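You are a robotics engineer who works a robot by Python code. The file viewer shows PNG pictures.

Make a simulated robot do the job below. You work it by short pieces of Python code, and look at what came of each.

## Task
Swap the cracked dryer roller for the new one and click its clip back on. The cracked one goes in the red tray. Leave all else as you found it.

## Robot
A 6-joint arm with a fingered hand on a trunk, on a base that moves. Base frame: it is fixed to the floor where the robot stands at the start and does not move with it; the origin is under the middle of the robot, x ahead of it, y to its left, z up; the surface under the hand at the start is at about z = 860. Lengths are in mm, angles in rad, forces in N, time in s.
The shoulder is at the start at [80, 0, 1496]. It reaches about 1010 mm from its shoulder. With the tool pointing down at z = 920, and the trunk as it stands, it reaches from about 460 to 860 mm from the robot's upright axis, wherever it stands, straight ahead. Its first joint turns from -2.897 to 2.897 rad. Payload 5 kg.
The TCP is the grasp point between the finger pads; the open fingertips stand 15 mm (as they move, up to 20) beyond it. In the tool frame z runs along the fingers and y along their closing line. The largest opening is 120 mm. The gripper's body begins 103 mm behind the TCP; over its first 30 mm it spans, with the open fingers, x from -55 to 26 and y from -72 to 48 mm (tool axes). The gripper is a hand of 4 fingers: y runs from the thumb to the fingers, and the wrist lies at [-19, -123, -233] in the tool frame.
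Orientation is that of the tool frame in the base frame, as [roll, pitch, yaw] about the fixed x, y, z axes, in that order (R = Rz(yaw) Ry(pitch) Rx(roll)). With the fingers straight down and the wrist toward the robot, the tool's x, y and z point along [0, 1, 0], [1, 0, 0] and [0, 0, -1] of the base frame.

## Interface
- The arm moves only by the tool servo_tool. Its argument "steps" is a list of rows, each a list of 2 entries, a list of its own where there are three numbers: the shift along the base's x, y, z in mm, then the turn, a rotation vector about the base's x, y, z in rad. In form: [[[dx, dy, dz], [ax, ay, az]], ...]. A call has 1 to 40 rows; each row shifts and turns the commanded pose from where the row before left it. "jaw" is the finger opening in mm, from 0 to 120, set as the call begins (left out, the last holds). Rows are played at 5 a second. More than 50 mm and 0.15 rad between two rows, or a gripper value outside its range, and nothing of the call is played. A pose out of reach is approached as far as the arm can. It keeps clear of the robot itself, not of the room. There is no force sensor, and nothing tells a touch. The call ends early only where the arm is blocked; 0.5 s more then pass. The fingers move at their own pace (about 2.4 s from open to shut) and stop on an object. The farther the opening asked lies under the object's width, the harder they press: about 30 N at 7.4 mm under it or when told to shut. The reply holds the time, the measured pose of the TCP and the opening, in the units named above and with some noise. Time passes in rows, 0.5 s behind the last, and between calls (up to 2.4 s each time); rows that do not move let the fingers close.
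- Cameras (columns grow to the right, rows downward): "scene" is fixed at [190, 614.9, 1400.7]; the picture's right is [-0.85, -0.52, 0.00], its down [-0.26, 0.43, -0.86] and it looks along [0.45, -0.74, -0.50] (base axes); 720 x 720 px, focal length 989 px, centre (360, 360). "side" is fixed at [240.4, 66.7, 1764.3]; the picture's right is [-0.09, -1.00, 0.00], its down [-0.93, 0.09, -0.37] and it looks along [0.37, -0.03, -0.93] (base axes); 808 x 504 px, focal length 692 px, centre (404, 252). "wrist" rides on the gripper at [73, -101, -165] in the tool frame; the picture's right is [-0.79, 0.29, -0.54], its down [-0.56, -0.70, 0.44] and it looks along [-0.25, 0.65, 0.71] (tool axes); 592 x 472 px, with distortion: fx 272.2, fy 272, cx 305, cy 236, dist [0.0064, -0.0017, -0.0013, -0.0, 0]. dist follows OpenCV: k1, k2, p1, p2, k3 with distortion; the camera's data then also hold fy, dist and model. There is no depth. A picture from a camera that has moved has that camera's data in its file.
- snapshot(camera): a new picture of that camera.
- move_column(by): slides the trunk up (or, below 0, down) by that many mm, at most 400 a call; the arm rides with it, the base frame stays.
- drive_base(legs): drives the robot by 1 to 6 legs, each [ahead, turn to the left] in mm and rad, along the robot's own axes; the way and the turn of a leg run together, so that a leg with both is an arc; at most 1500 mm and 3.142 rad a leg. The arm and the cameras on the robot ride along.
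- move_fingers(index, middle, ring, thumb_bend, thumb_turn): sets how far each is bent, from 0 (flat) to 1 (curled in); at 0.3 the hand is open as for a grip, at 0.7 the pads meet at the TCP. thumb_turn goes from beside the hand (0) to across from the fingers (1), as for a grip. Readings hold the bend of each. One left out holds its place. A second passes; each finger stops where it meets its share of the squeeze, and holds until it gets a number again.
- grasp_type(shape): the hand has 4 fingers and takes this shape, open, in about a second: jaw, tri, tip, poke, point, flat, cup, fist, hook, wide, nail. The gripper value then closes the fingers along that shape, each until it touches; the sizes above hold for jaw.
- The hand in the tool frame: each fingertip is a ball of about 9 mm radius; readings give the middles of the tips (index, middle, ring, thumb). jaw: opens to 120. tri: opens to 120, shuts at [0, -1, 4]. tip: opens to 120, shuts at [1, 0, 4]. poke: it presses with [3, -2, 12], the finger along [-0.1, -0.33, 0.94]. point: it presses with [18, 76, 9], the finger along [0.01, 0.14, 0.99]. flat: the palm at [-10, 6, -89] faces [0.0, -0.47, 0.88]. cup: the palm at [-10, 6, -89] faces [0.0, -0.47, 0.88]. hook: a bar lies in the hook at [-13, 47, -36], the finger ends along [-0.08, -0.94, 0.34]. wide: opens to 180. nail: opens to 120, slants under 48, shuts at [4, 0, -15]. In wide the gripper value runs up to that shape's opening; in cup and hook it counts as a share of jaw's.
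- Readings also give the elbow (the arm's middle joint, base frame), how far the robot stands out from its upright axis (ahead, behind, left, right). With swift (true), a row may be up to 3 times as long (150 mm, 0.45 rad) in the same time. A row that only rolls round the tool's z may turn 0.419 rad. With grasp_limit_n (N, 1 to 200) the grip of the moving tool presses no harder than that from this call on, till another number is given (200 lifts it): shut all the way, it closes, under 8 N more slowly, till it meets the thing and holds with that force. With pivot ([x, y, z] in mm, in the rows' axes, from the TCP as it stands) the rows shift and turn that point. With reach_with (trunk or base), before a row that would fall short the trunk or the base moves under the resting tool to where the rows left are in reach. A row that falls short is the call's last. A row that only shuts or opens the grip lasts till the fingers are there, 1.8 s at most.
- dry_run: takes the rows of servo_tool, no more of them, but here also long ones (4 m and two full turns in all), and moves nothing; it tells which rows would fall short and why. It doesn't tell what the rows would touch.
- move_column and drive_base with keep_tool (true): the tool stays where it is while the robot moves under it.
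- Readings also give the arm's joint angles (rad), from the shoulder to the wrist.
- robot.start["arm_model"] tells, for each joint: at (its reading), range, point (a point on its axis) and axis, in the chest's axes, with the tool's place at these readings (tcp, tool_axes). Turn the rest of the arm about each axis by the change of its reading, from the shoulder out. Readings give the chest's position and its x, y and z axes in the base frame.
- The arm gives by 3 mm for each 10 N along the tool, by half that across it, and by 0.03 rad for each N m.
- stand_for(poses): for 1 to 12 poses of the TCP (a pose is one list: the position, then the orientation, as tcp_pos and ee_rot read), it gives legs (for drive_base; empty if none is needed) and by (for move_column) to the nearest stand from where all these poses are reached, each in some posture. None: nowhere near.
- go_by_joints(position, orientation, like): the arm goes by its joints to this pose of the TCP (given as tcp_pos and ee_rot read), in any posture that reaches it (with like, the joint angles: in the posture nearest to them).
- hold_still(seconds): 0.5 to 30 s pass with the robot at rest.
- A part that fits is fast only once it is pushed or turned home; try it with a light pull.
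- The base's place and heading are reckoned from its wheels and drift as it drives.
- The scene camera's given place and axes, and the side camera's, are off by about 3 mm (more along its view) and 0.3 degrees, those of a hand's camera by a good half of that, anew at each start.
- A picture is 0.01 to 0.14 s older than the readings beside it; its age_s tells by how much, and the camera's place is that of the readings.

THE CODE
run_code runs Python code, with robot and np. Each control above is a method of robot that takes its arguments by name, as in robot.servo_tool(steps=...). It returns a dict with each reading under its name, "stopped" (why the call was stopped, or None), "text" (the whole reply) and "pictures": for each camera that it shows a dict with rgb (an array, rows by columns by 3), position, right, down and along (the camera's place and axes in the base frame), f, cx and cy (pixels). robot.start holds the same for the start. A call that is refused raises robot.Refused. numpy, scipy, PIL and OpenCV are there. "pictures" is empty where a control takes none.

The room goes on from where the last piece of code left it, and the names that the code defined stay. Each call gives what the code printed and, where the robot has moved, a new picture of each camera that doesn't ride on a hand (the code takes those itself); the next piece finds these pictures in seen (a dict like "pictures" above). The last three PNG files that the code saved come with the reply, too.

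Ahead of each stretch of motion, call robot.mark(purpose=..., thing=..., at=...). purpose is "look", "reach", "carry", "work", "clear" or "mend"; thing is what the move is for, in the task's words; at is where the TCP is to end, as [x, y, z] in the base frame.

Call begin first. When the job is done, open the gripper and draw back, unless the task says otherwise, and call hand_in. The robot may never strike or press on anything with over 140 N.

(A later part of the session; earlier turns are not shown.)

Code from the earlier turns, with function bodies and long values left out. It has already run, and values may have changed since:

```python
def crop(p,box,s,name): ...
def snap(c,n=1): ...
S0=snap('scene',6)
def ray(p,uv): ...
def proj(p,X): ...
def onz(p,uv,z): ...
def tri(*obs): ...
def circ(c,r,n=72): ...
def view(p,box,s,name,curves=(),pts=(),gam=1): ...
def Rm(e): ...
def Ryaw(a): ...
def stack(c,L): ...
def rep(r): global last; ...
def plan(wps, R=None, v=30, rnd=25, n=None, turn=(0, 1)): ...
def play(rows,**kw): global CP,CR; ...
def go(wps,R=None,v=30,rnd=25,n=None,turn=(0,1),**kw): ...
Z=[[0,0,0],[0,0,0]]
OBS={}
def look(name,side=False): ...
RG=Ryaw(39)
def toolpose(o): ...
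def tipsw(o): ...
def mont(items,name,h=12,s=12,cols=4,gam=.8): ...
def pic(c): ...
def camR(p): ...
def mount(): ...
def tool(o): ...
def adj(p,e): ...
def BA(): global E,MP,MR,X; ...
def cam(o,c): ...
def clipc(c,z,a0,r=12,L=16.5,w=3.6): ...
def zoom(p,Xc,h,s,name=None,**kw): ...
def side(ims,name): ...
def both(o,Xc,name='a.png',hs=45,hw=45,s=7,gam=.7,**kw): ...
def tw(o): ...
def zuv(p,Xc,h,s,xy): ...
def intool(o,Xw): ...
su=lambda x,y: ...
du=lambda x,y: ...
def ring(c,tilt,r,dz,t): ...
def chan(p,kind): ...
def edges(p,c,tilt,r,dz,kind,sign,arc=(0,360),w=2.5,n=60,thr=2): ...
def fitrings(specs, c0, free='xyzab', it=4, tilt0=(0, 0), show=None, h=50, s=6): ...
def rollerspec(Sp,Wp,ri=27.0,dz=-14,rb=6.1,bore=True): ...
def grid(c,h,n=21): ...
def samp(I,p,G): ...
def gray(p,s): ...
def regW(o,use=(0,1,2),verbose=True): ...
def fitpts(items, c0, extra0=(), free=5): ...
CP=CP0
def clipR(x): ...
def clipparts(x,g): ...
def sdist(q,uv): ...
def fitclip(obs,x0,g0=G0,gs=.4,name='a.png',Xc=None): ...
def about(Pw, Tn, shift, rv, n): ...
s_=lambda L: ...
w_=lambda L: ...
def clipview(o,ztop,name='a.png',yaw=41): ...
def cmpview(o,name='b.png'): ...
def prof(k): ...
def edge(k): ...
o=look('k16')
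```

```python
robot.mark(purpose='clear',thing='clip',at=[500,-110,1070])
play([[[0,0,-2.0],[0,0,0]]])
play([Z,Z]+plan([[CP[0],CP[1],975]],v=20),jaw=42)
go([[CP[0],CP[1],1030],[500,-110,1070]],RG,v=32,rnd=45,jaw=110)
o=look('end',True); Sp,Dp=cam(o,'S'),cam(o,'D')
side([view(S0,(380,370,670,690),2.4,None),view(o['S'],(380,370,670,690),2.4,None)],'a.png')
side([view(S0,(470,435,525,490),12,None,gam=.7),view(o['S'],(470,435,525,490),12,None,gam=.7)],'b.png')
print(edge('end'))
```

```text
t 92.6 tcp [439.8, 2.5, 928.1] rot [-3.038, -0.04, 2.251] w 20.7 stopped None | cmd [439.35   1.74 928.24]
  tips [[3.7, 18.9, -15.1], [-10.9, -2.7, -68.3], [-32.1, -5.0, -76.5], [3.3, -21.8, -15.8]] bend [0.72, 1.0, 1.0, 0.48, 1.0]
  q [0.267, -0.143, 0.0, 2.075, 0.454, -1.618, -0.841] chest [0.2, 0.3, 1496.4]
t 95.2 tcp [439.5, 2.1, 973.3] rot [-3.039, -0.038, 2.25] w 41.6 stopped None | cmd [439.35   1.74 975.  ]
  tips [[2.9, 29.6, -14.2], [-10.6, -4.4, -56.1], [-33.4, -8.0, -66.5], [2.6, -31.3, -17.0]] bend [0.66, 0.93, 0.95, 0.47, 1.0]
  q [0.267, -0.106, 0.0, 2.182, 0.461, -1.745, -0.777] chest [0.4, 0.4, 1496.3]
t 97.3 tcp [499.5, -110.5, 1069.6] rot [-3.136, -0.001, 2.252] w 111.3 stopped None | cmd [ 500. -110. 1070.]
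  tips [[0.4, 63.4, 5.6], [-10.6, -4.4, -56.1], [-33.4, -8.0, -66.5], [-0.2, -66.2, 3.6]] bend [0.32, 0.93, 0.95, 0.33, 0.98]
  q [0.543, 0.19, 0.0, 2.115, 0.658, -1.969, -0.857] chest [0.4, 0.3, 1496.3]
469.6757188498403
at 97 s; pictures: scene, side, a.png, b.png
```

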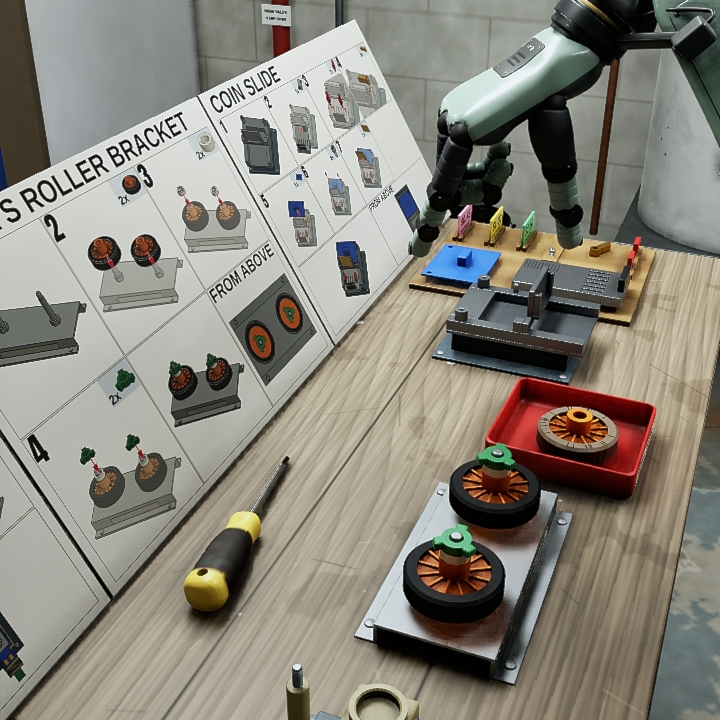

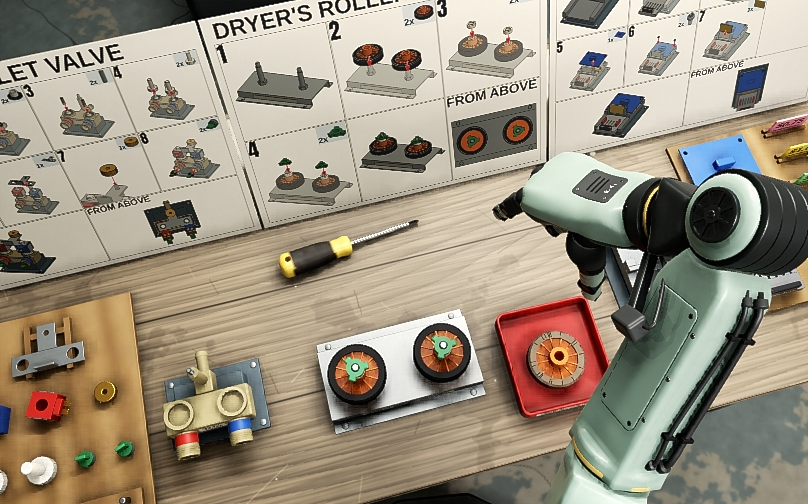

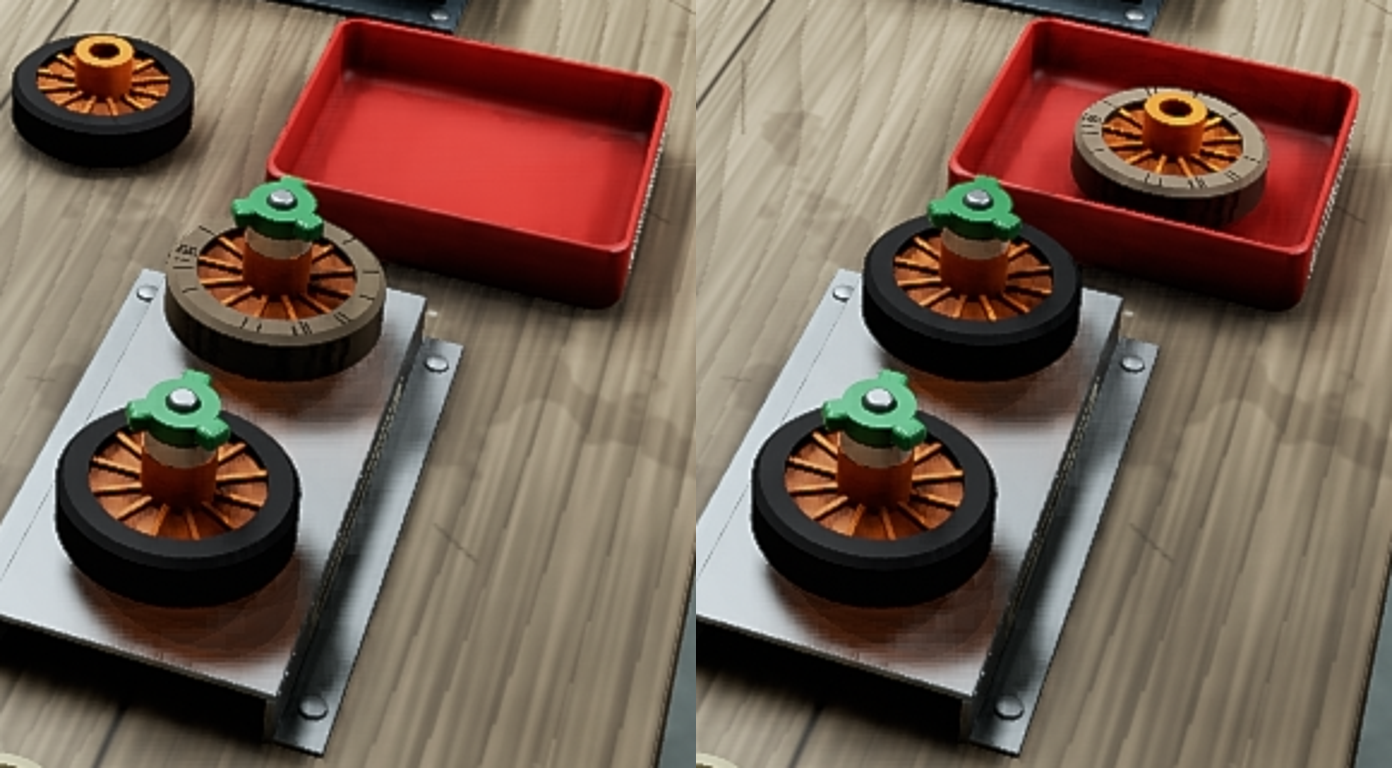

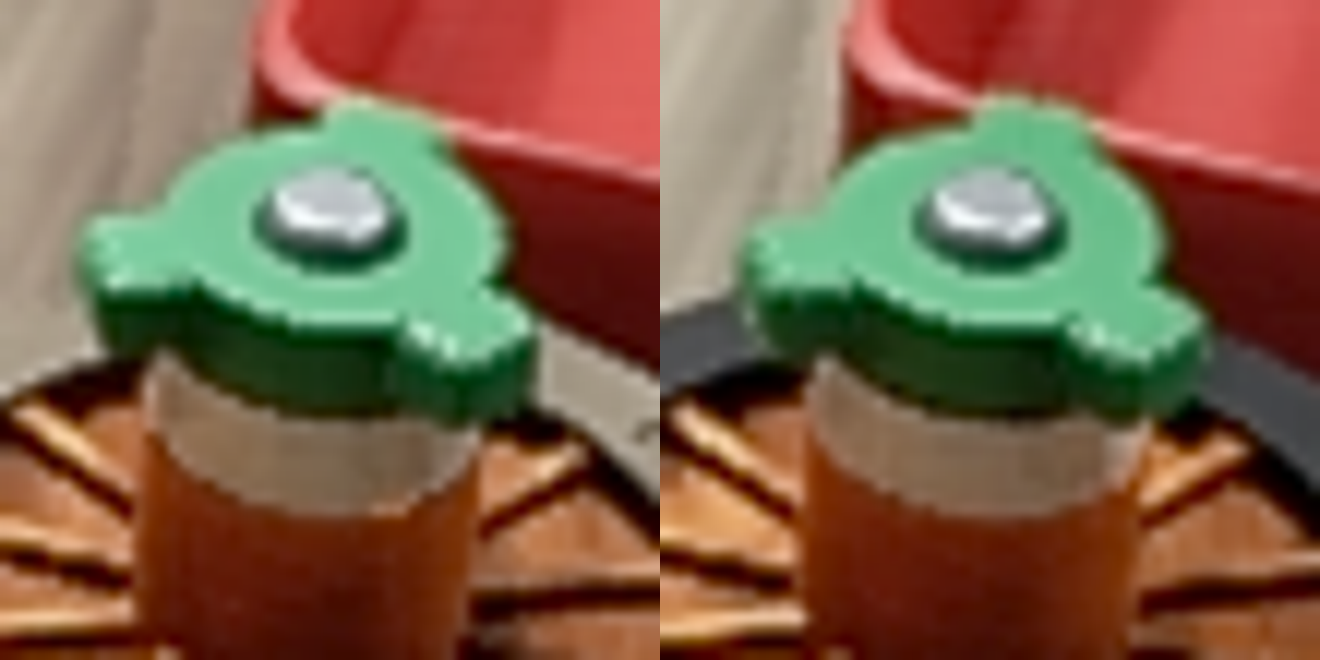

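Request:
hand_in()

```text
Handed in.
```

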